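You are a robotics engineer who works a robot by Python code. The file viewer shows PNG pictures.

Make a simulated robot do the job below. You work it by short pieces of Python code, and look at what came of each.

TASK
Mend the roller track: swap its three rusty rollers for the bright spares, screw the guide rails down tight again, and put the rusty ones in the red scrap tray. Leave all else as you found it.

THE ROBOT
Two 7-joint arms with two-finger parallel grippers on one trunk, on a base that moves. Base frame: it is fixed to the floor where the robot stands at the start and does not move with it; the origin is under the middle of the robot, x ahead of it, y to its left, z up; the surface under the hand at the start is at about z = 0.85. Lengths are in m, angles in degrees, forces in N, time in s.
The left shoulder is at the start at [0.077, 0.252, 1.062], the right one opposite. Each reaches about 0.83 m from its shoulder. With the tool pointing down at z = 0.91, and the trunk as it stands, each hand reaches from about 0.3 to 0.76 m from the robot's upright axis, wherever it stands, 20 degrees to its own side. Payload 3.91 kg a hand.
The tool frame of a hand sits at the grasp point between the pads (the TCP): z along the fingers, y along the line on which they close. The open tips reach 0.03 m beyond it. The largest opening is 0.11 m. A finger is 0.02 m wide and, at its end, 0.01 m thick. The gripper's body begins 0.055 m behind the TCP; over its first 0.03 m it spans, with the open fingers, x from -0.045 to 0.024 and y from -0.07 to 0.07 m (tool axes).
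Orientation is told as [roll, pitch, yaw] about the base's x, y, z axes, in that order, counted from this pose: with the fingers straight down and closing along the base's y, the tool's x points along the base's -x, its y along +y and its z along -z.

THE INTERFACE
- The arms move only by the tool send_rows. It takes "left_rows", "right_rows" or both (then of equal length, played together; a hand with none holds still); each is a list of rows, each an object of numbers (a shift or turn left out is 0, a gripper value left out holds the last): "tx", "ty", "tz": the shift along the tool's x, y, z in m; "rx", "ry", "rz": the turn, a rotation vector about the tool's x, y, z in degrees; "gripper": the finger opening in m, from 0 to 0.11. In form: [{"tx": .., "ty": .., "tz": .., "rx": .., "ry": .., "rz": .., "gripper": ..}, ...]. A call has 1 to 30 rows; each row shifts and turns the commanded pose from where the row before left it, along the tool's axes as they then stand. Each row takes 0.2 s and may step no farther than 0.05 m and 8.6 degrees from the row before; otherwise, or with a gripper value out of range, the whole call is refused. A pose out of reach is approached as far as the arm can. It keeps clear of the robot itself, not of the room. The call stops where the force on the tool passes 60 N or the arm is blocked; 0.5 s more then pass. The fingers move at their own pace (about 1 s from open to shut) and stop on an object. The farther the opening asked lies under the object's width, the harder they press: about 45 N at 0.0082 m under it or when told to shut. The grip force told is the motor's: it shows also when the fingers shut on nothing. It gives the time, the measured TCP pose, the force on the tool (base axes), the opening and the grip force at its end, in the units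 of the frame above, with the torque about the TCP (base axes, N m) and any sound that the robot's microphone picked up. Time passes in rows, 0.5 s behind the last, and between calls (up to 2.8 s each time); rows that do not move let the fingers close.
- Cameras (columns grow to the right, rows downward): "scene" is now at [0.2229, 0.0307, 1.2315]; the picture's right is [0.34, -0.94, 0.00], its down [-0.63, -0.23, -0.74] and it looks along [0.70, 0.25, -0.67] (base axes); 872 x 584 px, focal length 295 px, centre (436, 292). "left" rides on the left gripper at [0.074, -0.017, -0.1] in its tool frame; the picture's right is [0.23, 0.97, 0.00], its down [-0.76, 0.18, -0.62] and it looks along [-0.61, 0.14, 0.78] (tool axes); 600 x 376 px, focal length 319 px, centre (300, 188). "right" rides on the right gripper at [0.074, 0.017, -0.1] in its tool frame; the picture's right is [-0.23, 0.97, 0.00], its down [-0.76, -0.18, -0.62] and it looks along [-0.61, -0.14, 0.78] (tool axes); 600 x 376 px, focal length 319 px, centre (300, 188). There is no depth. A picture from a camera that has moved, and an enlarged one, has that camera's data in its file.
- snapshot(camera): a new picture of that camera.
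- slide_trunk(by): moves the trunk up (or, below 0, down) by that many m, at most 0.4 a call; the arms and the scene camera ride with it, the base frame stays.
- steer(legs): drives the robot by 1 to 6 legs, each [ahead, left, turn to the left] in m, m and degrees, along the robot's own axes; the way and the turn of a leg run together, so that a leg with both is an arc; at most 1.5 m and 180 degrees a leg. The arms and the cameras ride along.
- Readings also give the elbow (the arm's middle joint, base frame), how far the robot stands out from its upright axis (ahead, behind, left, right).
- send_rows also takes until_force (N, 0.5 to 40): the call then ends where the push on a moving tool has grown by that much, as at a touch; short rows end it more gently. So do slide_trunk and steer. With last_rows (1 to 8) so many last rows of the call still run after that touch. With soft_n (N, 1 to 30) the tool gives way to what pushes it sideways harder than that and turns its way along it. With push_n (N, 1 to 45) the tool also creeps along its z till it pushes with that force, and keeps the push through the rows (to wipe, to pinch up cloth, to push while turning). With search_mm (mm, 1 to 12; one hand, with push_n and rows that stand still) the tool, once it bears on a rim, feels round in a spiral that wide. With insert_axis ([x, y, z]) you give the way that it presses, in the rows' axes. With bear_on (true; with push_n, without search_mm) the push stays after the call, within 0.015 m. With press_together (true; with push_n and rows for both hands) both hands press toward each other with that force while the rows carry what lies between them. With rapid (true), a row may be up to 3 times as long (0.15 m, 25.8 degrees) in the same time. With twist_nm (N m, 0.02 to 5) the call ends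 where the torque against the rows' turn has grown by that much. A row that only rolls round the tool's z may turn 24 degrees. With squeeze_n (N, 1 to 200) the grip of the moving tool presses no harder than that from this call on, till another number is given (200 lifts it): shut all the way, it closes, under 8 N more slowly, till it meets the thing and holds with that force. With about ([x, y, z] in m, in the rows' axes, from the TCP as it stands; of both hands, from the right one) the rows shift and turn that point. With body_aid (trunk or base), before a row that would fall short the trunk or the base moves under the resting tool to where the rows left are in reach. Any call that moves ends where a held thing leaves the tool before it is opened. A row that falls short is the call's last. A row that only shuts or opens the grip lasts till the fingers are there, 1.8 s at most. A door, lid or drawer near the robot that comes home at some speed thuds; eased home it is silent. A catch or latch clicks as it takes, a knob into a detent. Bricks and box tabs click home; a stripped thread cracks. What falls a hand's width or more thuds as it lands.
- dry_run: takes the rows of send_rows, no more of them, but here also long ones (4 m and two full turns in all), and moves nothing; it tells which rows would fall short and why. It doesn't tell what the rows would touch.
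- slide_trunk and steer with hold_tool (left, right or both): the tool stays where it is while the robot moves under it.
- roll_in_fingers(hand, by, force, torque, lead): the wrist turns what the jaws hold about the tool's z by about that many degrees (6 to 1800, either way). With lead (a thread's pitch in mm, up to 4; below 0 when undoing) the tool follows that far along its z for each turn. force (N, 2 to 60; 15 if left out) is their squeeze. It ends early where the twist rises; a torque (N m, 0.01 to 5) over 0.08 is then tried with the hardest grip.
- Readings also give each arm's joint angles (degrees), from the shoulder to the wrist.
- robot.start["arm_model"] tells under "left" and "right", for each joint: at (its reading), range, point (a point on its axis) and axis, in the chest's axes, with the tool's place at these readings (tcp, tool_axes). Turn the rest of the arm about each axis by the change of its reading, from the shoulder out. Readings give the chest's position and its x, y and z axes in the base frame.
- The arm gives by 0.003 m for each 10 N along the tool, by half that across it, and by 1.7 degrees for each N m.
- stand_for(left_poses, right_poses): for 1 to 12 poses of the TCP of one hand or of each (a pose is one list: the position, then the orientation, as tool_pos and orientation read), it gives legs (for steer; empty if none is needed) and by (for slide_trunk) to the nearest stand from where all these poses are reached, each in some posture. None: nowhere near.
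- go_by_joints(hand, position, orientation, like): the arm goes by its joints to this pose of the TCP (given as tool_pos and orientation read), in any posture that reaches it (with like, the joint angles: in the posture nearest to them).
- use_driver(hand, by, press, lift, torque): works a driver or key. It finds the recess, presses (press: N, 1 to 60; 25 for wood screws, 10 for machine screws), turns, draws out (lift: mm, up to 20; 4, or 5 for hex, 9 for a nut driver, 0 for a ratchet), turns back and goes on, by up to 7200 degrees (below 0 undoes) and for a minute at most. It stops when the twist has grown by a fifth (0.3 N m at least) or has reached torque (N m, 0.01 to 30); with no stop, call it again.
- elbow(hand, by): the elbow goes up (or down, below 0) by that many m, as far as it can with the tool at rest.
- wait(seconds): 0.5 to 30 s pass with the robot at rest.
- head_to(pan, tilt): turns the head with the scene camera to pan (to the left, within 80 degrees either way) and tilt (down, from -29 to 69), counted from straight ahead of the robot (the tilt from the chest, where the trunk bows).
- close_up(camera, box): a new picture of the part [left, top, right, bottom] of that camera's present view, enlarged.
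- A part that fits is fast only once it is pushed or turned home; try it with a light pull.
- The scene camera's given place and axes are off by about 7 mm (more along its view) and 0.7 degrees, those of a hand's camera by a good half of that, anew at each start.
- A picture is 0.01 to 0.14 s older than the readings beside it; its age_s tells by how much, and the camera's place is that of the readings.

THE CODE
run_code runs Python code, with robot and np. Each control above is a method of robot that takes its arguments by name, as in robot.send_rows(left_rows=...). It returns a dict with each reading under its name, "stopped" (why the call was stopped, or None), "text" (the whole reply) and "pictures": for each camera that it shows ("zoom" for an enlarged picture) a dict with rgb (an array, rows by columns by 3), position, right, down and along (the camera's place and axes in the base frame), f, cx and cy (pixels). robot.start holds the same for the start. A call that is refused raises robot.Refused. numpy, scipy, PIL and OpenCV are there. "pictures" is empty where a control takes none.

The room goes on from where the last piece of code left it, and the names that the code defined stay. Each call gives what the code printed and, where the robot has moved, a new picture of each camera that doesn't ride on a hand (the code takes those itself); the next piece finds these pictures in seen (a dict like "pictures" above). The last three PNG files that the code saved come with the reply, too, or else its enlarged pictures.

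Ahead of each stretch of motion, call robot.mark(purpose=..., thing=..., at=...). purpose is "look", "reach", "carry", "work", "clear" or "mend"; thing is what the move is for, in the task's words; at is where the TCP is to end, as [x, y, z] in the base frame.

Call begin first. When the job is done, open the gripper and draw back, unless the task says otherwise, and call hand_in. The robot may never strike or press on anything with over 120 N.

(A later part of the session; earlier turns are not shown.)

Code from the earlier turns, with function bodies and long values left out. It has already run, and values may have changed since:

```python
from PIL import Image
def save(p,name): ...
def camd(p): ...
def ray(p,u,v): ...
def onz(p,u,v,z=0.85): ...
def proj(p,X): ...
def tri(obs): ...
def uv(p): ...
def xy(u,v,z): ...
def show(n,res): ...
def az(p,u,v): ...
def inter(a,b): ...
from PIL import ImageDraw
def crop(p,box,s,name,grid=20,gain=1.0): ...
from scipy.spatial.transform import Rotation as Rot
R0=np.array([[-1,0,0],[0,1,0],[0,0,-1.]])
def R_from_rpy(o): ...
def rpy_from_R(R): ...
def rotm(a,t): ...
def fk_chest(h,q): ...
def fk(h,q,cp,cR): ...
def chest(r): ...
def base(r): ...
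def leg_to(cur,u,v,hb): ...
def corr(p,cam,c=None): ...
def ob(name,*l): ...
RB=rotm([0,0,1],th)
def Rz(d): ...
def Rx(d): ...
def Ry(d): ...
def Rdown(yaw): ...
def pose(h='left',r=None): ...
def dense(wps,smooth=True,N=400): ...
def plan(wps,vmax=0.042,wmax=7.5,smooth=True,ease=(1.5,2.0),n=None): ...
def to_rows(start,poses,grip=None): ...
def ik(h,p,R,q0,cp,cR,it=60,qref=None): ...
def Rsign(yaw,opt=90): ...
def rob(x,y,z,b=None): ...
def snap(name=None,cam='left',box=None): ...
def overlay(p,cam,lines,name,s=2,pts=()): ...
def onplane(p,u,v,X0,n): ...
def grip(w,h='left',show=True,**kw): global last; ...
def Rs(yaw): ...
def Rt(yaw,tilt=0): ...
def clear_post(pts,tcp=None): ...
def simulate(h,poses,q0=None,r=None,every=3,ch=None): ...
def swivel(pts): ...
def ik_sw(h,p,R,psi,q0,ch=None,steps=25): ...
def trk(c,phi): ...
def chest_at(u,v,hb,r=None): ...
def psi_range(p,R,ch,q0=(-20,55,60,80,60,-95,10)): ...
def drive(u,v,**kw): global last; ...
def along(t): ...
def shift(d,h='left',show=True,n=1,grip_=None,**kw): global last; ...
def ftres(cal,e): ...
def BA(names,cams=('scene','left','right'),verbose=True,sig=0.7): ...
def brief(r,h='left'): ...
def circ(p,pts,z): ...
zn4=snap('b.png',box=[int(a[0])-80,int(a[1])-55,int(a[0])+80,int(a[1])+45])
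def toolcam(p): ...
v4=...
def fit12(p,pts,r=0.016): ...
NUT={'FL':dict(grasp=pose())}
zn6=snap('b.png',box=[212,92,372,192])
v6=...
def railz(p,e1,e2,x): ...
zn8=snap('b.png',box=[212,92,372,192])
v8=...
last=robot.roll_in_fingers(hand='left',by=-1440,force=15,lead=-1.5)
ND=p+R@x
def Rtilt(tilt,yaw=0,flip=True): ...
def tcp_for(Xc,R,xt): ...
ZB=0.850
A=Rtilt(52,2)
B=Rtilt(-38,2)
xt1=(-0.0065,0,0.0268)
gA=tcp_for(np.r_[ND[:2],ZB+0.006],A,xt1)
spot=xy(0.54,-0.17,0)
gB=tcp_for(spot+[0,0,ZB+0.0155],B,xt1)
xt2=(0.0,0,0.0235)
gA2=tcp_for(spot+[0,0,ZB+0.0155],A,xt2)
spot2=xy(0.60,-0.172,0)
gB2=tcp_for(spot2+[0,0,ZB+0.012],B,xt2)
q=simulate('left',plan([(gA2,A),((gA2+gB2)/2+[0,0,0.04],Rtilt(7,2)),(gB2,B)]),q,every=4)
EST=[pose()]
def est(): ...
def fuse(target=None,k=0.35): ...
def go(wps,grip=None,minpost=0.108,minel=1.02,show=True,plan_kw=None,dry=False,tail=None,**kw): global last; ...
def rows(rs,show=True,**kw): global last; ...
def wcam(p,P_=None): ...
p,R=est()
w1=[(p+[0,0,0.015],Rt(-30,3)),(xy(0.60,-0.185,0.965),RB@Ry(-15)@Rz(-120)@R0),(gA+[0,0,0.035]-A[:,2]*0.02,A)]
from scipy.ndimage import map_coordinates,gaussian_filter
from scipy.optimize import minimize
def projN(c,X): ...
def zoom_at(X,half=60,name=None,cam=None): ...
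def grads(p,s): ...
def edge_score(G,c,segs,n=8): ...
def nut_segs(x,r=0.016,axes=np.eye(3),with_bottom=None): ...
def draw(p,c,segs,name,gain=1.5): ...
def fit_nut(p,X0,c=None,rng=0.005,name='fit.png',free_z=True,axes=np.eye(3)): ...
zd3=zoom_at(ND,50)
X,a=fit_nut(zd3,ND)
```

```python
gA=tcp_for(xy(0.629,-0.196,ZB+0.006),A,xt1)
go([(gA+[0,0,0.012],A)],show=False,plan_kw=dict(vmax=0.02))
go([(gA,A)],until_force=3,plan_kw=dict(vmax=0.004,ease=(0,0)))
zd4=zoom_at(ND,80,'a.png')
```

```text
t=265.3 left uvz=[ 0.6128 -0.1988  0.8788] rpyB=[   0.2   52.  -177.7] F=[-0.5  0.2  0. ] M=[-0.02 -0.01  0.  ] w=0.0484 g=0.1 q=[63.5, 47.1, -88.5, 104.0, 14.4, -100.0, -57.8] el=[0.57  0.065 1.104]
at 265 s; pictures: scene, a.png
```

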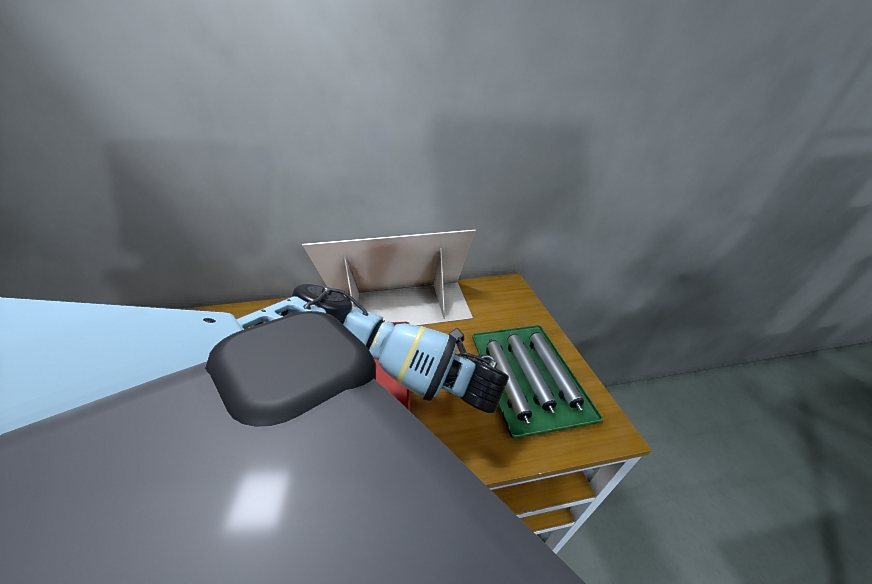

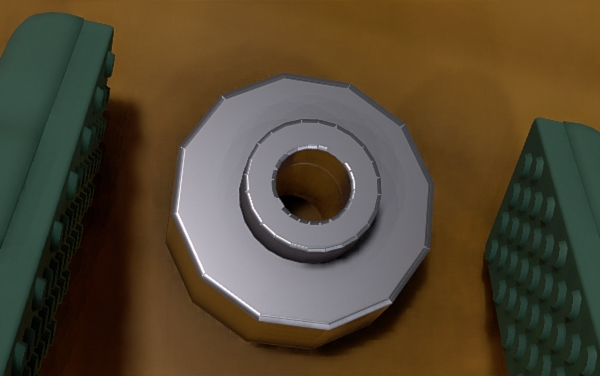

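```python
def fitw(p,pts,r=0.016,c=None):
    c=c or wcam(p)
    def f(z):
        X=np.array([onz(c,u,v,z)[:2] for u,v in pts])
        s=np.linalg.lstsq(np.c_[2*X,np.ones(len(X))],(X**2).sum(1),rcond=None)[0]
        return s[:2],np.sqrt(s[2]+s[:2]@s[:2])
    r0,r1=f(0.8)[1],f(0.9)[1];z=0.8+0.1*(r-r0)/(r1-r0)
    return np.r_[f(z)[0],z]
X=fitw(zd4,[(285,73),(350,84),(404,123),(434,181),(431,249),(393,303),(330,329),(261,320),(204,276),(175,213),(181,147),(223,94)])
p,R=est();print(uv(X),R.T@(X-[0,0,0.006]-p),'low corner',uv(p+R@np.array([-0.01,0,0.03])))
```

```text
[ 0.6289 -0.1973  0.8596] [-0.009   0.0005  0.0282] low corner [ 0.6297 -0.1968  0.8517]
at 265 s; pictures: none, as the robot has not moved
```

```python
p,R=est()
go([(p-[0,0,0.0026],R)],until_force=3,plan_kw=dict(vmax=0.003,ease=(0,0)),show=False)
print(last['stopped'])
rows([{'gripper':0.0}],squeeze_n=15)
gA=est()[0]
zd5=zoom_at(ND,80,'a.png')
```

```text
None
t=267.4 left uvz=[ 0.6109 -0.198   0.8751] rpyB=[   0.1   52.3 -177.8] F=[-0.3  0.1 -0.7] M=[ 0.02  0.01 -0.04] w=0.0315 g=13.2 q=[63.3, 46.9, -88.7, 103.6, 14.1, -100.0, -57.8] el=[0.567 0.066 1.102]
at 267 s; pictures: scene, a.png
```

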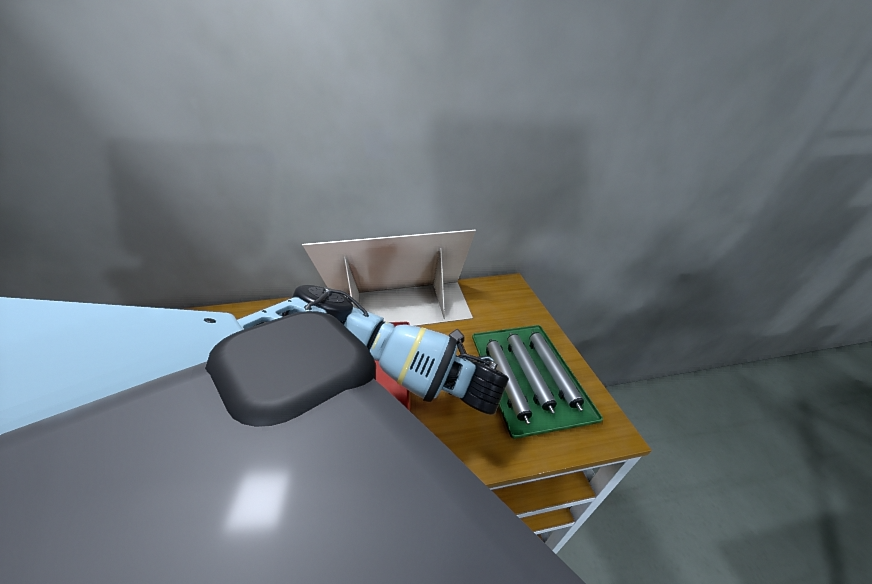

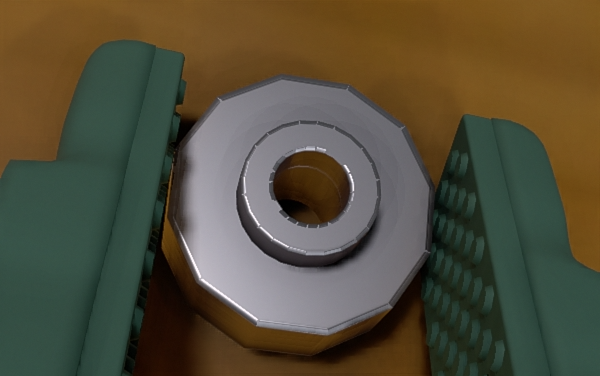

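```python
X=fitw(zd5,[(281,73),(349,83),(404,122),(436,182),(432,251),(394,306),(329,334),(257,324),(201,280),(170,216),(176,149),(218,96)])
p,R=est();xt1=R.T@(X-[0,0,0.006]-p);print(uv(X),xt1);ZB=0.848
spot=xy(0.60,-0.192,0)
def about(Xc,xt,t0,t1,n=6,Xc1=None,xt_1=None,arc=0):
    out=[]
    for s in np.linspace(0,1,n+1)[1:]:
        R=Rtilt(t0+(t1-t0)*s,2);X_=Xc+((Xc1-Xc)*s if Xc1 is not None else 0)+[0,0,arc*np.sin(np.pi*s)]
        out.append((tcp_for(X_,R,np.array(xt)+((np.array(xt_1)-xt)*s if xt_1 is not None else 0)),R))
    return out
Xc=p+R@xt1
wp=[(p+[0,0,0.015],R)]+about(Xc+[0,0,0.015],xt1,52,-38,Xc1=spot+[0,0,ZB+0.016+0.008],arc=0.008)
go(wp,dry=True)
zd6=zoom_at(spot+[0,0,ZB+0.024],80,'a.png')
```

```text
[ 0.6286 -0.1974  0.8602] [-0.0064  0.0002  0.0262]
t=270.7 left uvz=[ 0.6202 -0.1909  0.8897] rpyB=[   0.1  -37.9 -178. ] F=[ 0.9 -0.5 -1.4] M=[0.01 0.01 0.02] w=0.0315 g=12.8 q=[63.7, 47.6, -62.6, 58.6, 104.1, -94.6, -117.8] el=[0.573 0.065 1.118]
at 271 s; pictures: scene, a.png
```

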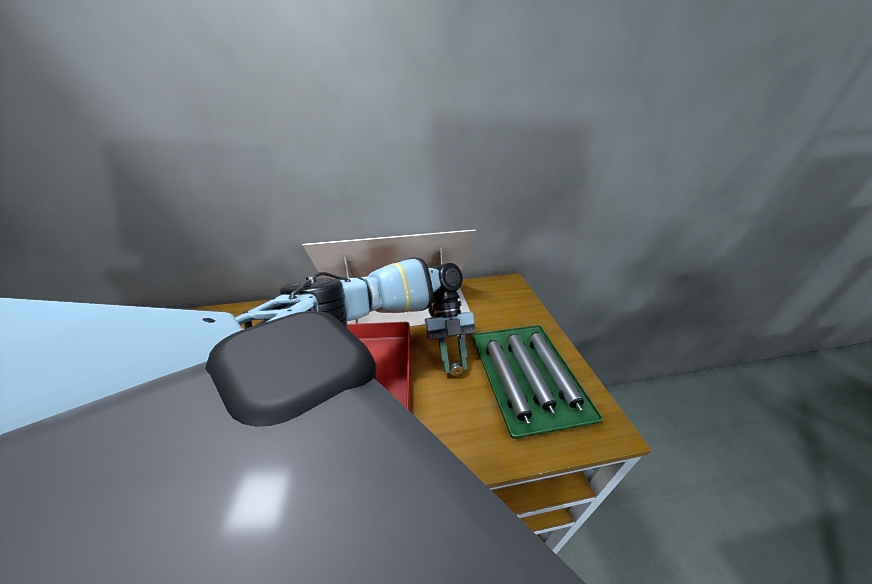

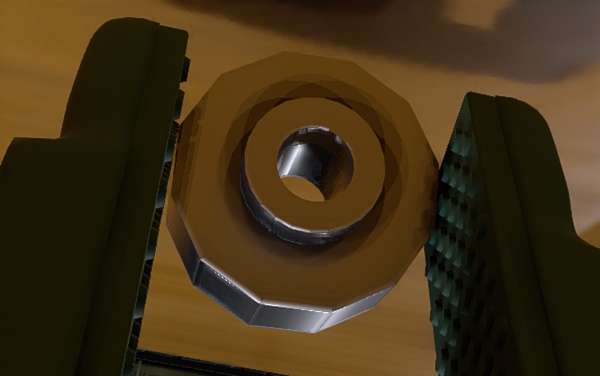

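```python
p,R=est()
go([(p-[0,0,0.014],R)],until_force=2.5,plan_kw=dict(vmax=0.002,ease=(0,0)))
p,R=est();print('nut centre',uv(p+R@xt1))
if last['stopped']:
    rows([{'gripper':0.039},{}])
    zd7=zoom_at(p+R@xt1,80,'a.png')
    zd7s=snap('b.png','scene',[410,330,500,390])
```

```text
t=272.5 left uvz=[ 0.6218 -0.1918  0.883 ] rpyB=[   0.   -37.8 -178. ] F=[ 0.6  0.3 -1. ] M=[ 0.04 -0.01 -0.02] w=0.0315 g=12.9 q=[63.4, 46.8, -62.7, 57.0, 103.5, -94.4, -118.9] el=[0.575 0.057 1.113]
    ["stopped in row 6 (left hand): the force on the tool changed by as much as was asked; the commanded pose now lies on the row's line, as far along as the tool got"]
nut centre [ 0.6008 -0.1927  0.8662]
t=273.2 left uvz=[ 0.6219 -0.1919  0.8829] rpyB=[   0.   -37.8 -178. ] F=[-0.1 -0.7  0.2] M=[-0.05  0.01  0.01] w=0.0394 g=0.1 q=[63.4, 46.8, -62.7, 57.0, 103.5, -94.3, -118.9] el=[0.575 0.057 1.113]
at 273 s; pictures: scene, a.png, b.png
```

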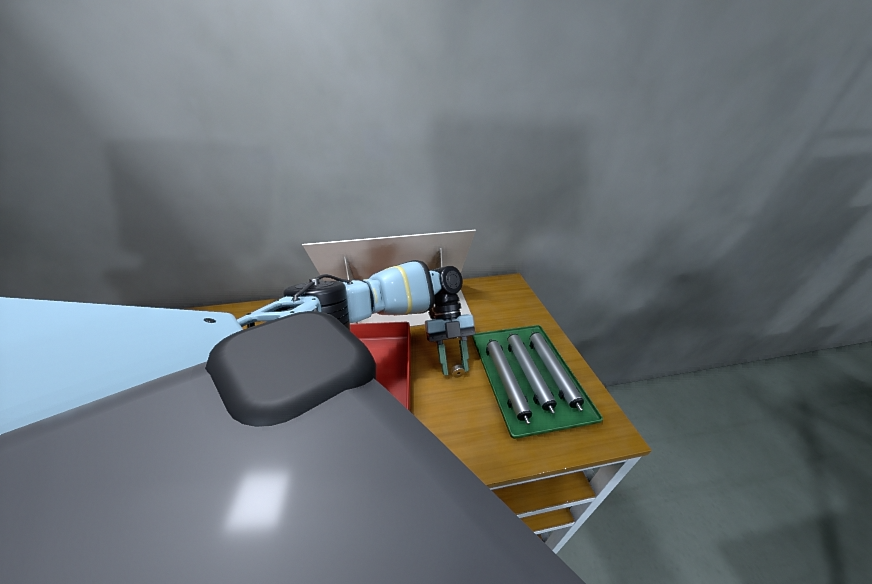

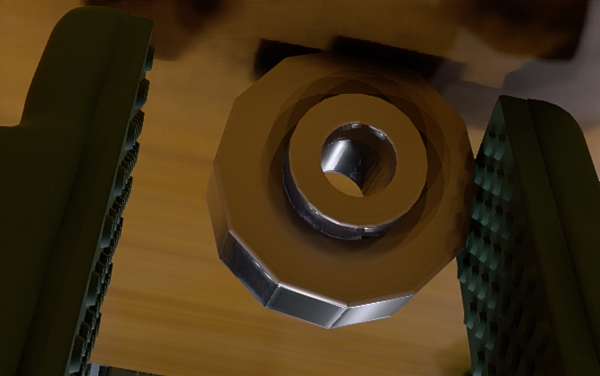

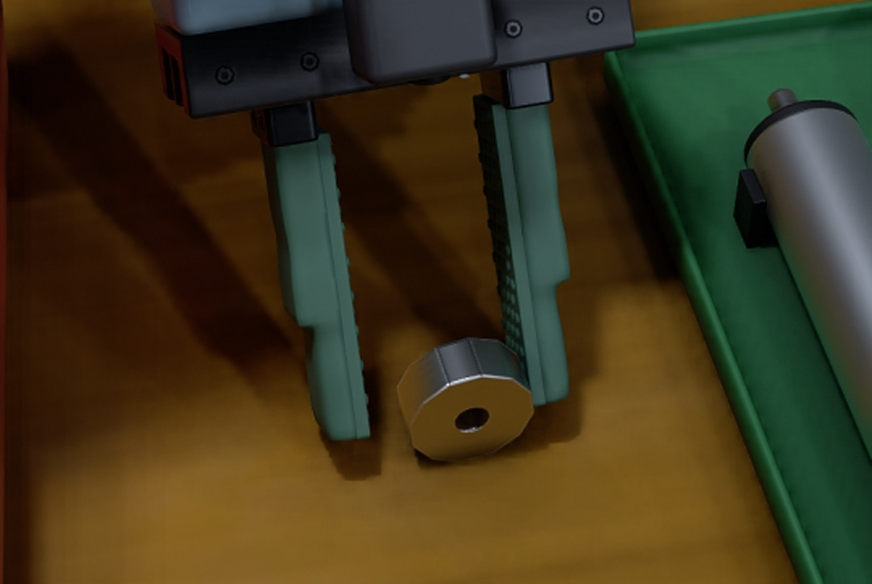

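```python
ZB=0.850
p,R=est();Xc=p+R@xt1;Xc[2]=ZB+0.016
Xc1=Xc+R[:,1]*0.004
xt2=np.array([0.001,0,0.0243])
rows([{'gripper':0.047}],show=False)
go(about(Xc,xt1,-38,52,Xc1=Xc1,xt_1=xt2,arc=0.002),dry=True)
zd8=zoom_at(Xc1,80,'a.png')
```

```text
t=277.0 left uvz=[ 0.5811 -0.1977  0.8806] rpyB=[   0.4   51.8 -177.5] F=[-0.  -0.5 -0.1] M=[-0.    0.04  0.01] w=0.0473 g=0.0 q=[63.0, 45.2, -89.6, 107.4, 14.4, -104.8, -55.1] el=[0.565 0.057 1.098]
at 277 s; pictures: scene, a.png
```

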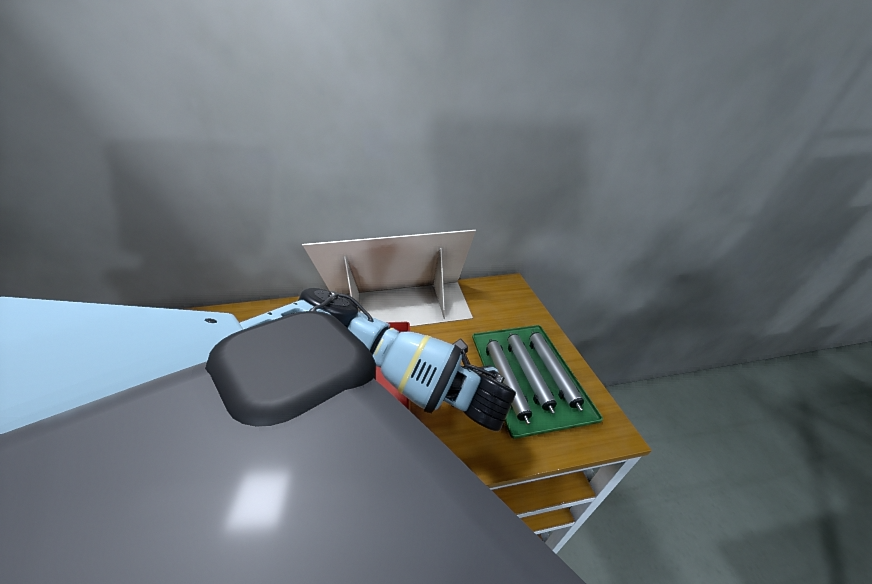

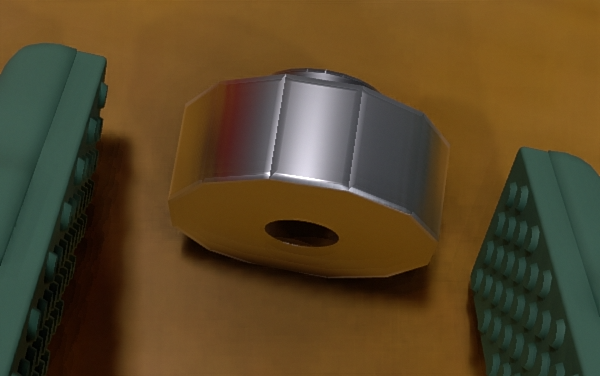

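```python
rows([{'gripper':0.0}],squeeze_n=15)
p,R=est();Xc=p+R@xt2
spot2=xy(0.615,-0.19,0)
wp=[(p+[0,0,0.012],R)]+about(Xc+[0,0,0.012],xt2,52,-38,Xc1=spot2+[0,0,ZB+0.012+0.007],arc=0.006)
go(wp,dry=True)
p,R=est()
go([(p-[0,0,0.012],R)],until_force=2.5,plan_kw=dict(vmax=0.002,ease=(0,0)))
p,R=est();print('nut centre',uv(p+R@xt2))
zd9=snap('b.png','scene',[410,330,500,390])
```

```text
t=278.6 left uvz=[ 0.5812 -0.1981  0.8808] rpyB=[  -0.1   51.9 -177.8] F=[-0.2  0.3  0.6] M=[-0.03  0.02  0.02] w=0.0295 g=12.7 q=[63.1, 45.1, -89.6, 107.2, 14.5, -105.0, -55.3] el=[0.562 0.054 1.095]
t=281.8 left uvz=[ 0.6291 -0.1889  0.8876] rpyB=[   0.   -38.1 -178. ] F=[0.1 0.4 0. ] M=[-0.   -0.01 -0.01] w=0.0295 g=13.2 q=[64.6, 46.9, -63.3, 55.5, 104.1, -95.4, -119.9] el=[0.575 0.058 1.121]
t=283.4 left uvz=[ 0.6304 -0.1879  0.8827] rpyB=[   0.   -38.1 -178. ] F=[-0.5 -0.7  1. ] M=[0.03 0.04 0.  ] w=0.0295 g=12.1 q=[64.2, 46.4, -63.3, 54.4, 103.7, -95.2, -120.8] el=[0.574 0.055 1.117]
    ["stopped in row 5 (left hand): the force on the tool changed by as much as was asked; the commanded pose now lies on the row's line, as far along as the tool got"]
nut centre [ 0.6162 -0.1884  0.863 ]
at 283 s; pictures: scene, b.png
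```

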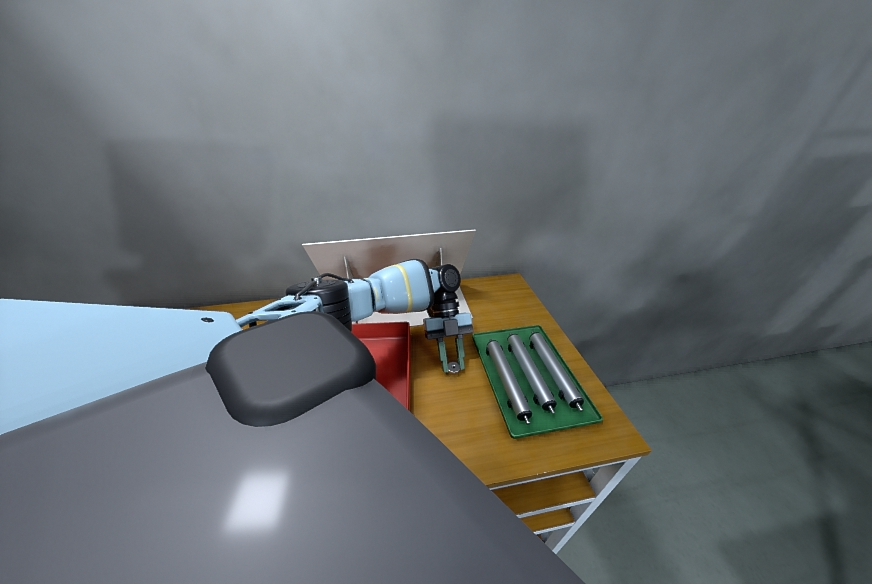

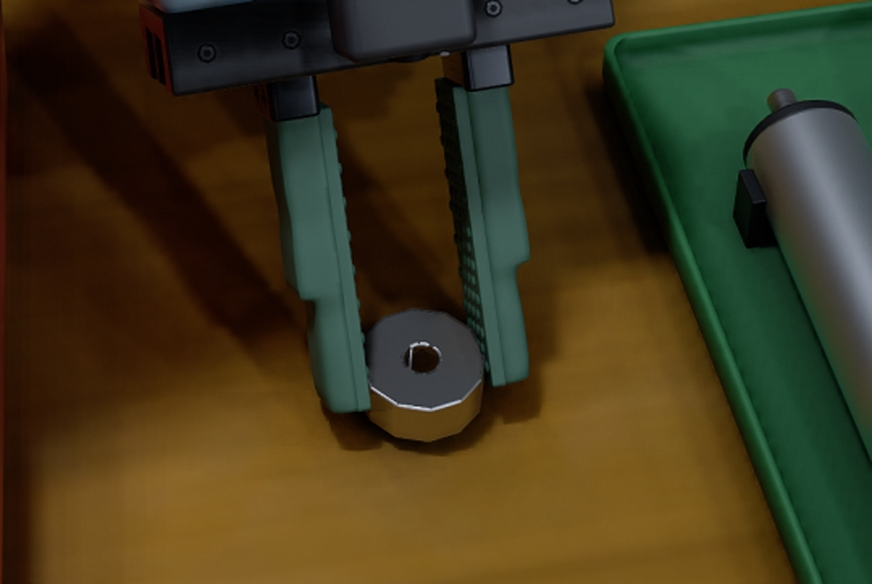

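```python
p,R=est();PARK={'FL':p+R@xt2+[0,0,0.005]}
robot.mark(purpose="clear",thing="far left thumb nut",at=(p+[0,0,0.06]).tolist())
rows([{'gripper':0.046},{}],show=False)
C1,PHI1=(0.6135,0.432),-7.2;T1=trk(C1,PHI1)
NP={'FL':T1(.115,.192,.94),'NL':T1(-.115,.192,.94),'NR':T1(-.115,-.192,.94),'FR':T1(.115,-.192,.94)}
print({k:uv(v) for k,v in NP.items()})
wp=[(p+[0,0,0.05]-R[:,2]*0.01,R),(xy(0.62,-0.08,0.99),RB@Ry(15)@Rz(-155)@R0),(xy(0.60,0.25,1.005),Rt(-120)),(NP['NL']+[0,0,0.06],Rt(-97))]
q=simulate('left',plan([est()]+wp),every=3)
Rr_=[(NP['NL']+[0,0,0.018],Rt(-97+a)) for a in range(0,301,10)]
q=simulate('left',Rr_,q,every=5)
```

```text
{'FL': array([0.7517, 0.6081, 0.94  ]), 'NL': array([0.5235, 0.6369, 0.94  ]), 'NR': array([0.4753, 0.2559, 0.94  ]), 'FR': array([0.7035, 0.2271, 0.94  ])}
0 [ 0.633 -0.188  0.9  ] [  65.   48.  -63.   56.  104.  -97. -119.] err 0.000 elbow [0.58 0.06 1.12] post 0.616 0.538
3 [ 0.631 -0.155  0.972] [ 67.  62. -62.  81. 102. -94. -96.] err 0.000 elbow [0.59 0.13 1.17] post 0.556 0.527
6 [ 0.618 -0.057  0.992] [ 63.  83. -62. 107.  97. -85. -74.] err 0.000 elbow [0.58 0.24 1.22] post 0.453 0.452
9 [0.612 0.066 1.001] [ 58. 107. -69. 120.  99. -69. -71.] err 0.000 elbow [0.51 0.33 1.31] post 0.346 0.346
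12 [0.606 0.189 1.004] [ 58. 127. -82. 123. 100. -56. -77.] err 0.000 elbow [0.43 0.37 1.37] post 0.279 0.279
15 [0.592 0.311 1.005] [ 62. 139. -97. 117. 104. -50. -90.] err 0.000 elbow [0.37 0.39 1.39] post 0.248 0.248
18 [0.572 0.433 1.004] [  69.  145. -107.  102.  112.  -52. -108.] err 0.000 elbow [0.32 0.41 1.37] post 0.231 0.226
21 [0.545 0.553 1.003] [  78.  146. -114.   80.  118.  -60. -125.] err 0.000 elbow [0.3  0.42 1.33] post 0.216 0.160
24 [0.523 0.637 1.   ] [  88.  143. -117.   56.  119.  -69. -136.] err 0.000 elbow [0.32 0.43 1.29] post 0.209 0.112
min post elbow 0.209 link 0.112, min elbow z 1.12, max err 0.0001
0 [0.523 0.637 0.958] [  94.  141. -121.   53.  117.  -66. -137.] err 0.000 elbow [0.32 0.43 1.26] post 0.208 0.113
5 [0.523 0.637 0.958] [  91.  139. -125.   53.  123.  -64.  -89.] err 0.000 elbow [0.33 0.43 1.27] post 0.209 0.115
10 [0.523 0.637 0.958] [  87.  137. -130.   53.  131.  -61.  -41.] err 0.000 elbow [0.34 0.43 1.28] post 0.212 0.119
15 [0.523 0.637 0.958] [  84.  135. -135.   53.  140.  -58.    6.] err 0.000 elbow [0.35 0.42 1.29] post 0.217 0.123
20 [0.523 0.637 0.958] [  80.  132. -141.   53.  151.  -55.   51.] err 0.000 elbow [0.37 0.42 1.3 ] post 0.222 0.129
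25 [0.523 0.637 0.958] [  77.  130. -144.   53.  159.  -54.   98.] err 0.000 elbow [0.38 0.41 1.3 ] post 0.227 0.132
30 [0.523 0.637 0.958] [  76.  129. -146.   53.  162.  -54.  147.] err 0.000 elbow [0.38 0.41 1.31] post 0.229 0.134
min post elbow 0.208 link 0.113, min elbow z 1.26, max err 0.0002
at 284 s; pictures: scene
```

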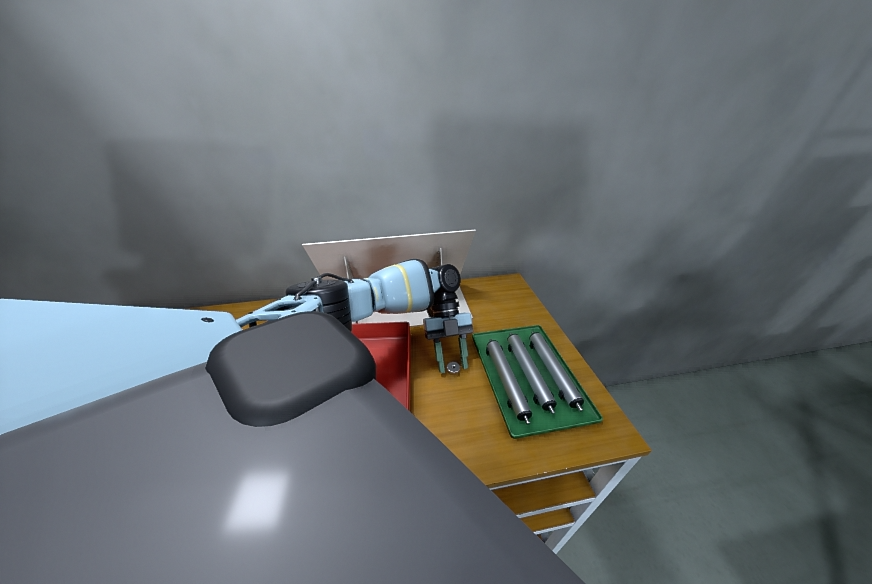

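```python
robot.mark(purpose="reach",thing="near left thumb nut",at=(NP['NL']+[0,0,0.018]).tolist())
p,R=est()
wp=[(p+[0,0,0.04],Rtilt(-31,2)),(xy(0.62,-0.10,0.99),RB@Ry(12)@Rz(-158)@R0),(xy(0.60,0.25,1.005),Rt(-120)),(NP['NL']+[0,0,0.06],Rt(-97))]
go(wp,dry=True)
pn=snap('l.png');z=zoom_at(NP['NL'],60,'a.png');zNL1=z
X,a=fit_nut(z,NP['NL']);print(uv(X),a)
```

```text
t=289.4 left uvz=[0.523  0.6358 1.0011] rpyB=[ -0.2   0.  -97. ] F=[-0.  -0.1  0.1] M=[ 0.01  0.01 -0.02] w=0.0462 g=0.1 q=[84.5, 141.6, -120.0, 56.5, 124.3, -66.0, -137.6] el=[0.322 0.429 1.3  ]
[0.5264 0.6328 0.9307] 28.634659507352254
at 289 s; pictures: scene, l.png, a.png, fit.png
```

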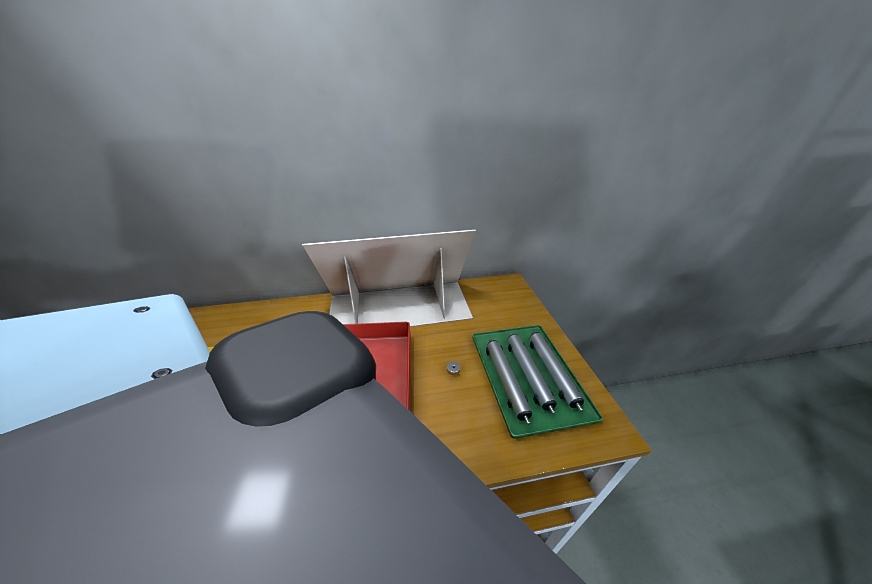

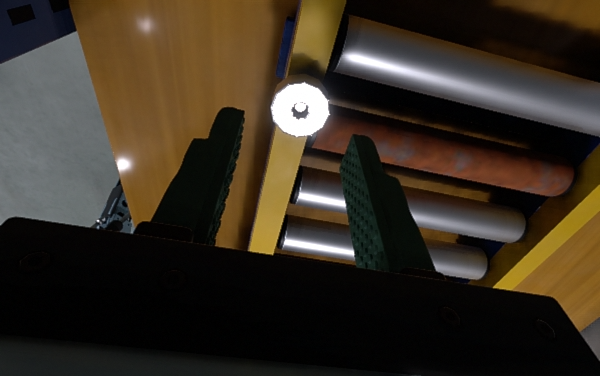

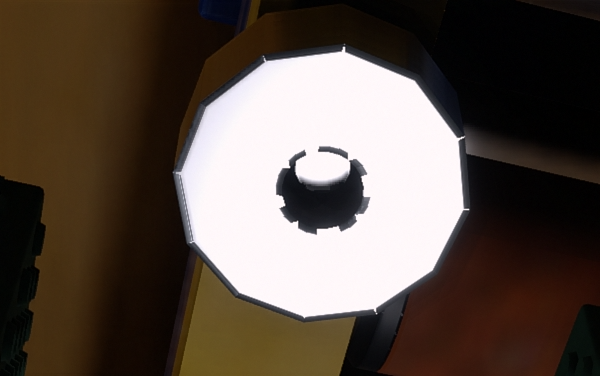

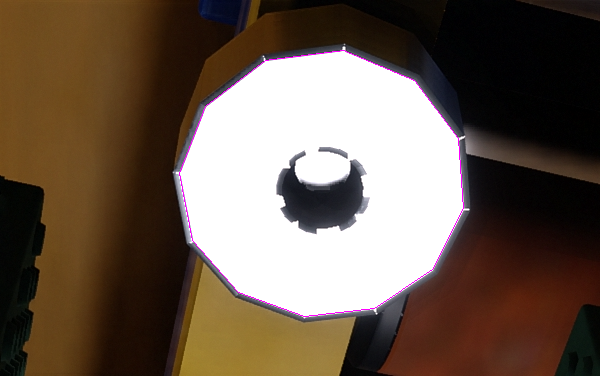

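```python
def nut_at(z,X0,ztop,name='fit.png'):
    c=wcam(z);X,a=fit_nut(z,X0,c,name=name)
    o=c['position'];X2=o+(X-o)*(ztop-o[2])/(X[2]-o[2])
    r_=0.016*(ztop-o[2])/(X[2]-o[2])
    X2=X2+est()[1][:,0]*0.0006      # camera bias along tool x, from the half-turn at the first nut
    return X2,a,r_
def flat_yaw(a,near): 
    y=a+15; return y+30*round((near-y)/30)
X,a,r_=nut_at(zNL1,NP['NL'],0.9395,None);yaw=flat_yaw(a,-102);print(uv(X),a,r_,yaw)
go([(X+[0,0,0.04],Rt(yaw)),(X+[0,0,0.0185],Rt(yaw))],grip=0.044,plan_kw=dict(vmax=0.02))
z=zoom_at(X,70,'a.png');X,a,r_=nut_at(z,X,0.9395);p,R=est();print(uv(X),a,r_,R.T@(X-p))
```

```text
[0.526  0.6374 0.9395] 28.634659507352254 0.01515101216580918 -106.36534049264775
t=290.7 left uvz=[0.5233 0.6371 0.9592] rpyB=[  -0.2    0.1 -106.4] F=[ 0.1 -0.7  0.6] M=[-0.02 -0.01  0.01] w=0.0444 g=0.1 q=[91.7, 140.2, -123.3, 53.4, 120.2, -64.4, -146.9] el=[0.324 0.434 1.266]
[0.5261 0.6386 0.9395] 28.800441448423925 0.015508432607227542 [0.0015 0.0007 0.0189]
at 291 s; pictures: scene, a.png, fit.png
```

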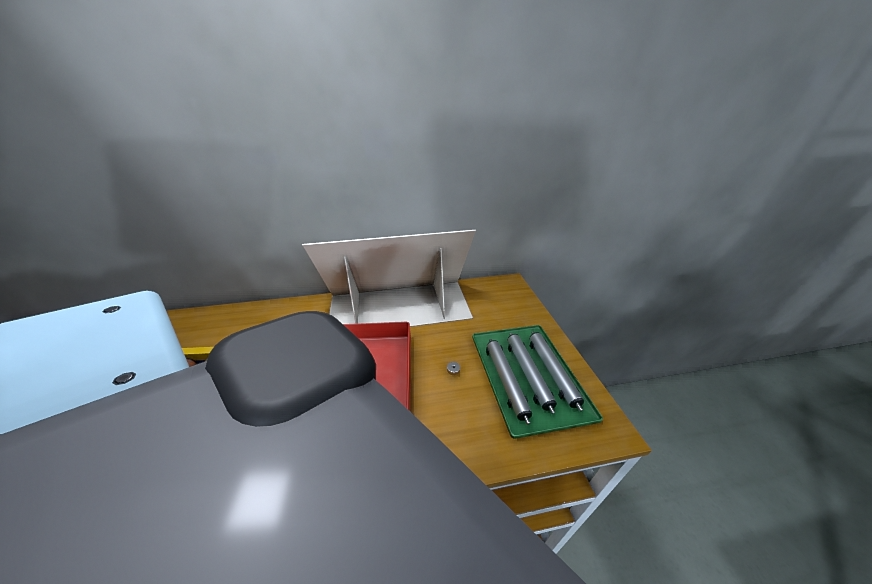

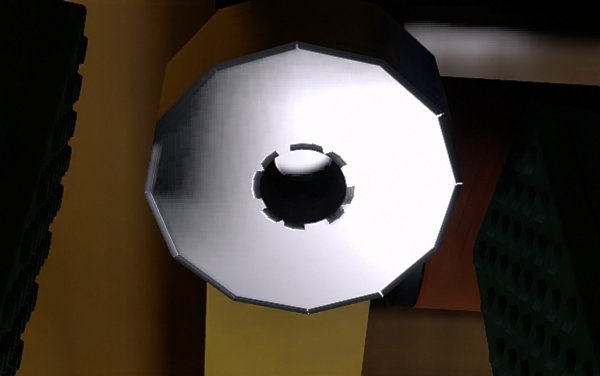

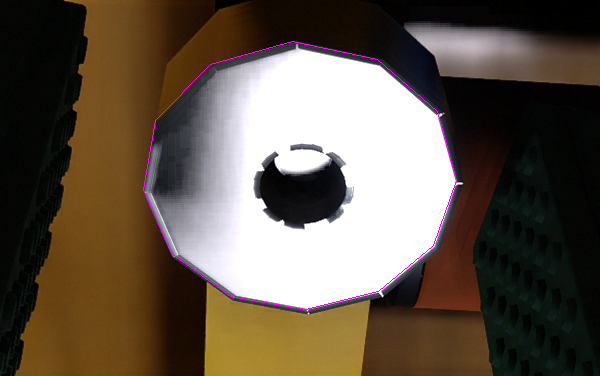

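```python
zNL2=z
vv=[(297,42),(213,67),(156,121),(144,192),(174,256),(234,301),(308,315),(383,297),(440,248),(463,184),(445,114),(383,63)]
print('manual',fit12(z,vv))
vi=[(297,49),(217,72),(161,124),(151,191),(179,253),(237,296),(308,310),(380,292),(433,246),(455,184),(437,116),(379,68)]
x=fit12(z,vv);c=toolcam(z)
print('inner r',np.mean([np.linalg.norm(onplane(c,*v,x,np.array([0,0,1.]))[:2]-x[:2]) for v in vi]))
def nut_segs(x,r=0.016,axes=np.eye(3)):
    a=np.radians(x[3]+30*np.arange(13));out=[]
    for rr in (0.016,0.01525):
        V=x[:3]+(np.c_[np.cos(a),np.sin(a),0*a]*rr)@axes.T;out.append(np.stack([V[:-1],V[1:]],1))
    return np.concatenate(out)
p,R=est()
X,a=fit_nut(z,X);print(uv(X),R.T@(X-p))
for zz,vs in ((zn4,v4),(zn6,v6),(zn8,v8)):
    x=fit12(zz,vs);Xf,a=fit_nut(zz,x+[0.001,0.001,0.001],toolcam(zz),name=None);print(x,Xf)
```

```text
manual [-0.0003  0.0013  0.0205]
inner r 0.015297775694585835
[0.5262 0.6372 0.9386] [0.0002 0.0012 0.0199]
[ 0.0024 -0.0015  0.0201] [ 0.0029 -0.0017  0.0192]
[-0.0009 -0.      0.0173] [ 0.0024 -0.0007  0.012 ]
[ 0.0005 -0.      0.0182] [ 0.0007 -0.0001  0.0178]
at 291 s; pictures: fit.png
```

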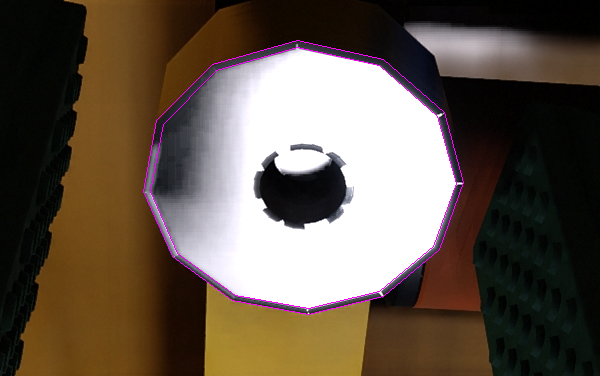

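```python
def roll_rows(deg,lead=0.0,step=22.0):
    n=int(np.ceil(abs(deg)/step+1));w=np.ones(n);w[0]=w[-1]=0.5;w=w/w.sum()
    return [dict(rz=float(deg*x),**({'tz':float(lead*x)} if lead else {})) for x in w]
robot.mark(purpose="work",thing="near left thumb nut",at=est()[0].tolist())
rows([dict(tx=0.0004,ty=0.0012,tz=0.003,gripper=0.038)],show=False)
rows([{'gripper':0.0}],squeeze_n=22)
print(robot.dry_run(left_rows=roll_rows(-300))['text'])
try:
    rows(roll_rows(-300,lead=-0.00104));LEADOK=True
except robot.Refused as e:
    print('refused',e);LEADOK=False
    rows(roll_rows(-300))
z=zoom_at(X,70,'a.png')
```

```text
t=292.2 left uvz=[0.5259 0.6361 0.9556] rpyB=[  -0.1    0.1 -106.3] F=[-0.8 -0.1  0.2] M=[-0.03 -0.02  0.  ] w=0.03 g=20.7 q=[92.4, 139.8, -123.7, 52.9, 120.0, -64.2, -146.9] el=[0.326 0.433 1.266]
every row is in reach
t=295.6 left uvz=[0.5252 0.6367 0.9569] rpyB=[  -0.1   -0.2 -166. ] F=[-2.1 -3.7 -0.5] M=[ 0.07  0.   -0.02] w=0.0298 g=19.8 q=[85.7, 135.8, -132.5, 52.4, 135.5, -59.4, 148.6] el=[0.349 0.426 1.284]
at 296 s; pictures: scene, a.png
```

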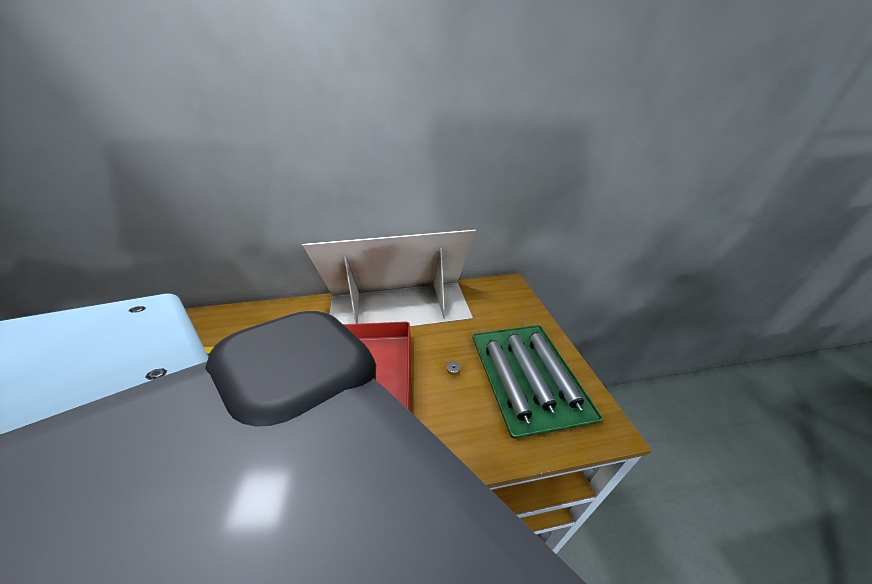

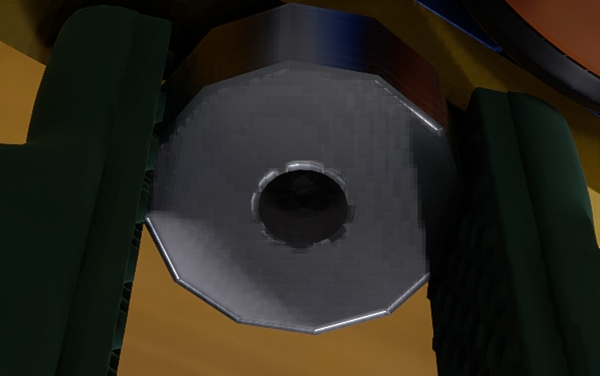

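```python
def undo_strokes(n,deg=300):
    for i in range(n):
        rows([{'gripper':0.040}]+roll_rows(deg)+[{},{'gripper':0.0}],show=False,squeeze_n=15)
        assert not last['stopped'] and 0.028<last['left_width']<0.033,(last['stopped'],last['left_width'])
        w0=last['left_width']
        rows(roll_rows(-deg,lead=-0.00125*deg/360),show=False)
        print(i,w0,last['left_width'],np.round(RB.T@np.array(last['left_ft_force']),1),last['left_moment'][2],last['left_joint angles'][6],last['left_tool_pos'][2],last['stopped'])
        assert not last['stopped'] and np.linalg.norm(last['left_ft_force'])<14
undo_strokes(6)
p,R=est();NUT['NL']=dict(off=(p,R))
go([(p+[0,0,0.004],R)],until_force=5,plan_kw=dict(vmax=0.002,ease=(0,0)))
z=zoom_at(X+[0,0,0.011],70,'a.png')
```

```text
0 0.0317 0.0313 [ 1.5 -2.2  0.1] 0.01 149.5 0.9567 None
1 0.0304 0.0291 [-5.7 -2.7 -0.3] 0.0 149.7 0.9597 None
2 0.0314 0.0313 [-0.3 -1.1  0.7] -0.03 150.0 0.9619 None
3 0.0312 0.031 [ 0.2 -0.1 -0.7] 0.04 150.7 0.9622 None
4 0.0294 0.0294 [0.3 0.  1. ] 0.0 150.7 0.9623 None
5 0.0311 0.031 [-0.8 -1.2  0.1] -0.01 151.2 0.9653 None
t=347.3 left uvz=[0.5257 0.6361 0.969 ] rpyB=[  -0.4    0.  -166.5] F=[ 0.7 -0.8 -1. ] M=[ 0.   -0.04  0.03] w=0.031 g=12.9 q=[85.8, 138.2, -127.4, 54.3, 129.2, -61.2, 151.0] el=[0.338 0.431 1.291]
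at 347 s; pictures: scene, a.png
```

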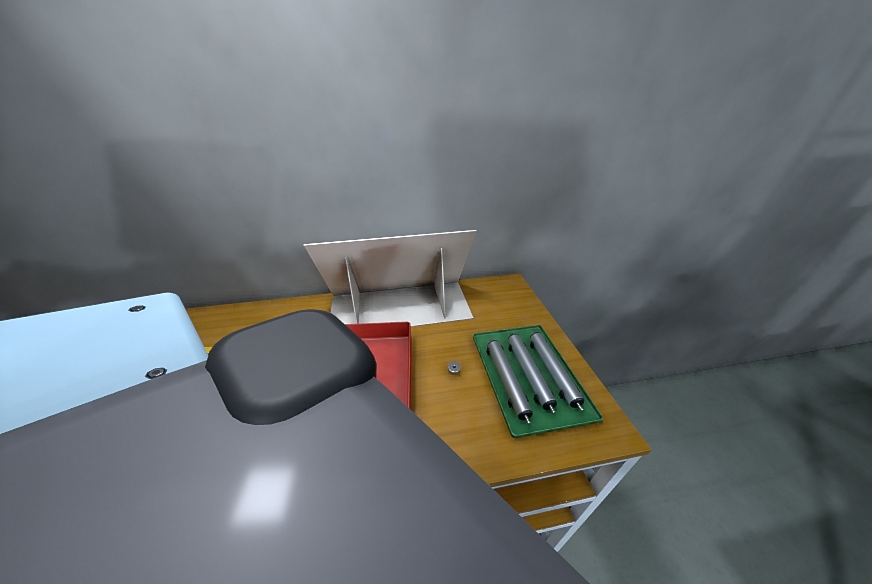

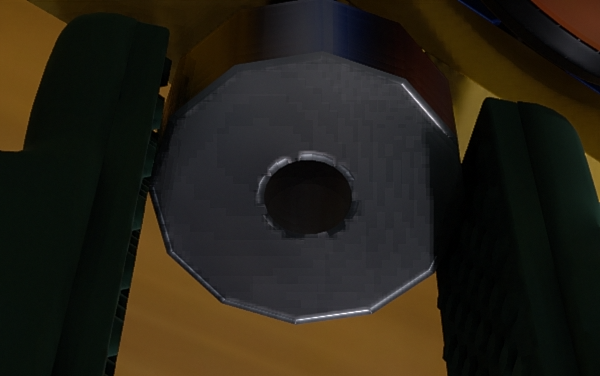

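```python
p,R=est();X,a=fit_nut(z,p+R@np.array([0,0,0.018]),name=None);xt=R.T@(X-p);print(xt,(a-rpy_from_R(RB.T@R)[2])%30)
PARK['NL']=xy(0.555,-0.186,ZB+0.018)
robot.mark(purpose="carry",thing="near left thumb nut",at=(PARK['NL']+[0,0,0.018]).tolist())
wp=[(p+[0,0,0.02],R),(xy(0.55,0.55,0.997),Rt(170)),(xy(0.60,0.22,0.997),Rt(85)),(xy(0.57,-0.12,0.98),Rt(10)),(PARK['NL']+[0,0,0.055],Rt(0)),(PARK['NL']+[0,0,0.026],Rt(0))]
q=simulate('left',plan([est()]+wp,wmax=8.2),every=3)
```

```text
[-0.0001 -0.      0.0196] 8.122754548528377
0 [0.526 0.636 0.986] [  83.  139. -125.   56.  130.  -62.  151.] err 0.000 elbow [0.33 0.43 1.3 ] post 0.211 0.118
3 [0.55  0.551 0.997] [  73.  143. -118.   80.  125.  -55.  145.] err 0.000 elbow [0.32 0.42 1.35] post 0.221 0.169
6 [0.57  0.461 0.997] [  67.  143. -111.   97.  118.  -49.  140.] err 0.000 elbow [0.33 0.41 1.38] post 0.231 0.218
9 [0.588 0.369 0.997] [  63.  140. -103.  110.  109.  -48.  136.] err 0.000 elbow [0.35 0.4  1.39] post 0.241 0.241
12 [0.599 0.275 0.997] [ 60. 134. -94. 119. 101. -49. 134.] err 0.000 elbow [0.39 0.39 1.39] post 0.255 0.255
15 [0.599 0.176 0.997] [ 57. 125. -82. 127.  93. -54. 132.] err 0.000 elbow [0.44 0.37 1.37] post 0.281 0.281
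18 [0.595 0.067 0.994] [ 55. 109. -69. 129.  87. -65. 129.] err 0.000 elbow [0.51 0.33 1.32] post 0.338 0.338
21 [ 0.584 -0.044  0.988] [ 56.  87. -60. 124.  81. -80. 119.] err 0.000 elbow [0.57 0.26 1.23] post 0.430 0.430
24 [ 0.563 -0.152  0.966] [ 61.  65. -61. 114.  74. -91. 106.] err 0.000 elbow [0.59 0.16 1.16] post 0.532 0.513
27 [ 0.555 -0.186  0.894] [ 58.  56. -65. 105.  66. -85. 100.] err 0.000 elbow [0.58 0.12 1.12] post 0.562 0.530
min post elbow 0.211 link 0.118, min elbow z 1.12, max err 0.0000
at 347 s; pictures: none, as the robot has not moved
```

```python
def set_down(depth=0.011,f=2.5):
    p,R=est();go([(p-[0,0,depth],R)],until_force=f,plan_kw=dict(vmax=0.0025,ease=(0,0)))
    return bool(last['stopped'])
go(wp,plan_kw=dict(wmax=8.2),dry=True)
if not last['stopped'] and set_down():
    p,R=est();PARK['NL']=p+R@xt;print(uv(PARK['NL']))
    robot.mark(purpose="clear",thing="near left thumb nut",at=(p+[0,0,0.06]).tolist())
    rows([{'gripper':0.044}],show=False)
    z=zoom_at(PARK['NL'],70);X,a=fit_nut(z,PARK['NL']);print(uv(X),a);PARKA={'NL':a};PARK['NL']=X
```

```text
t=349.0 left uvz=[0.5587 0.5139 0.9966] rpyB=[  0.    0.3 160.2] F=[ 0.4 -0.2 -0.2] M=[-0.01 -0.01 -0.03] w=0.0134 g=0.0 q=[67.5, 142.1, -115.9, 87.2, 126.2, -49.8, 140.7] el=[0.333 0.408 1.367]
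    ['stopped in row 7 (left hand): the held thing left the tool; the commanded pose is now the measured one']
at 349 s; pictures: scene
```

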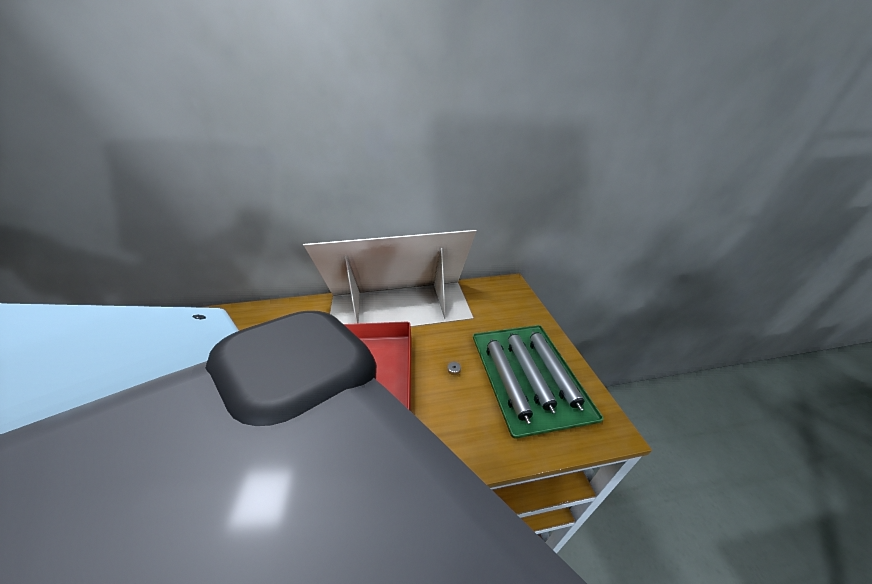

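```python
pm1=snap('l.png');print(last['text'])
print(proj(wcam(pm1),NP['NL']))
```

```text
clock: 349.0
left_tool_pos: [0.4331, 0.6234, 0.9966]
left_orientation: [0.0, 0.3, 172.8]
left_ft_force: [0.4, -0.1, -0.2]
left_moment: [-0.01, -0.01, -0.03]
left_width: 0.0134
left_finger_force: 0.0
left_joint angles: [67.5, 142.1, -115.9, 87.2, 126.2, -49.8, 140.7]
left_elbow: [0.2363, 0.4708, 1.3673]
right_tool_pos: [0.1365, -0.427, 1.2218]
right_orientation: [0.3, 0.0, -62.4]
right_ft_force: [0.1, -0.1, 0.3]
right_moment: [-0.01, -0.01, -0.03]
right_width: 0.1101
right_finger_force: 0.1
right_joint angles: [119.9, 57.9, -82.6, 123.1, -66.9, 103.9, -91.3]
right_elbow: [-0.1419, -0.5341, 1.323]
left joints allow a turn about the tool's z of: [320.0, -50.0]
trunk travel left (down, up): [-0.504, 0.01]
robot x, y, heading: [0.06, -0.0141, -42.5]
stands out: [0.379, 0.28, 0.805, 0.584]
chest position: [0.0559, -0.0103, 1.2536]
chest axes: [[0.7255, -0.6675, -0.1675], [0.677, 0.7359, -0.0004], [0.1235, -0.1131, 0.9859]]
head pan, tilt: [44.9, 36.2]
stops so far: 1, the hardest at 63 N
stopped in row 7 (left hand): the held thing left the tool; the commanded pose is now the measured one
[102.7344 189.7821]
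at 349 s; pictures: l.png
```

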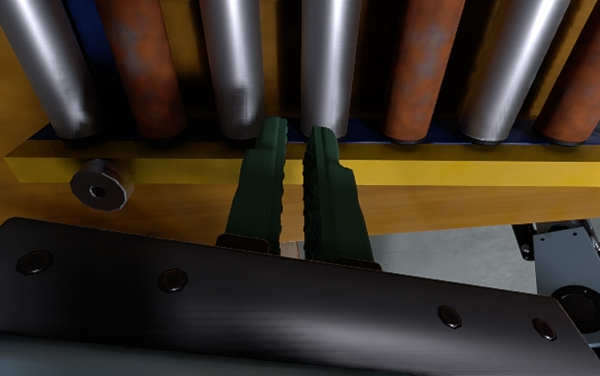

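```python
z=zoom_at(NP['NL']+[0,0,0.006],55,'a.png');X,a=fit_nut(z,xy(0.526,0.637,0.946));print(uv(X),a)
c=wcam(z);o=c['position'];
for zz in (0.94,0.943,0.946,0.949): print(uv(o+(X-o)*(zz-o[2])/(X[2]-o[2])))
```

```text
[0.5251 0.6363 0.9444] 25.81539782445662
[0.522  0.6403 0.94  ]
[0.5241 0.6376 0.943 ]
[0.5263 0.6349 0.946 ]
[0.5284 0.6323 0.949 ]
at 349 s; pictures: a.png, fit.png
```

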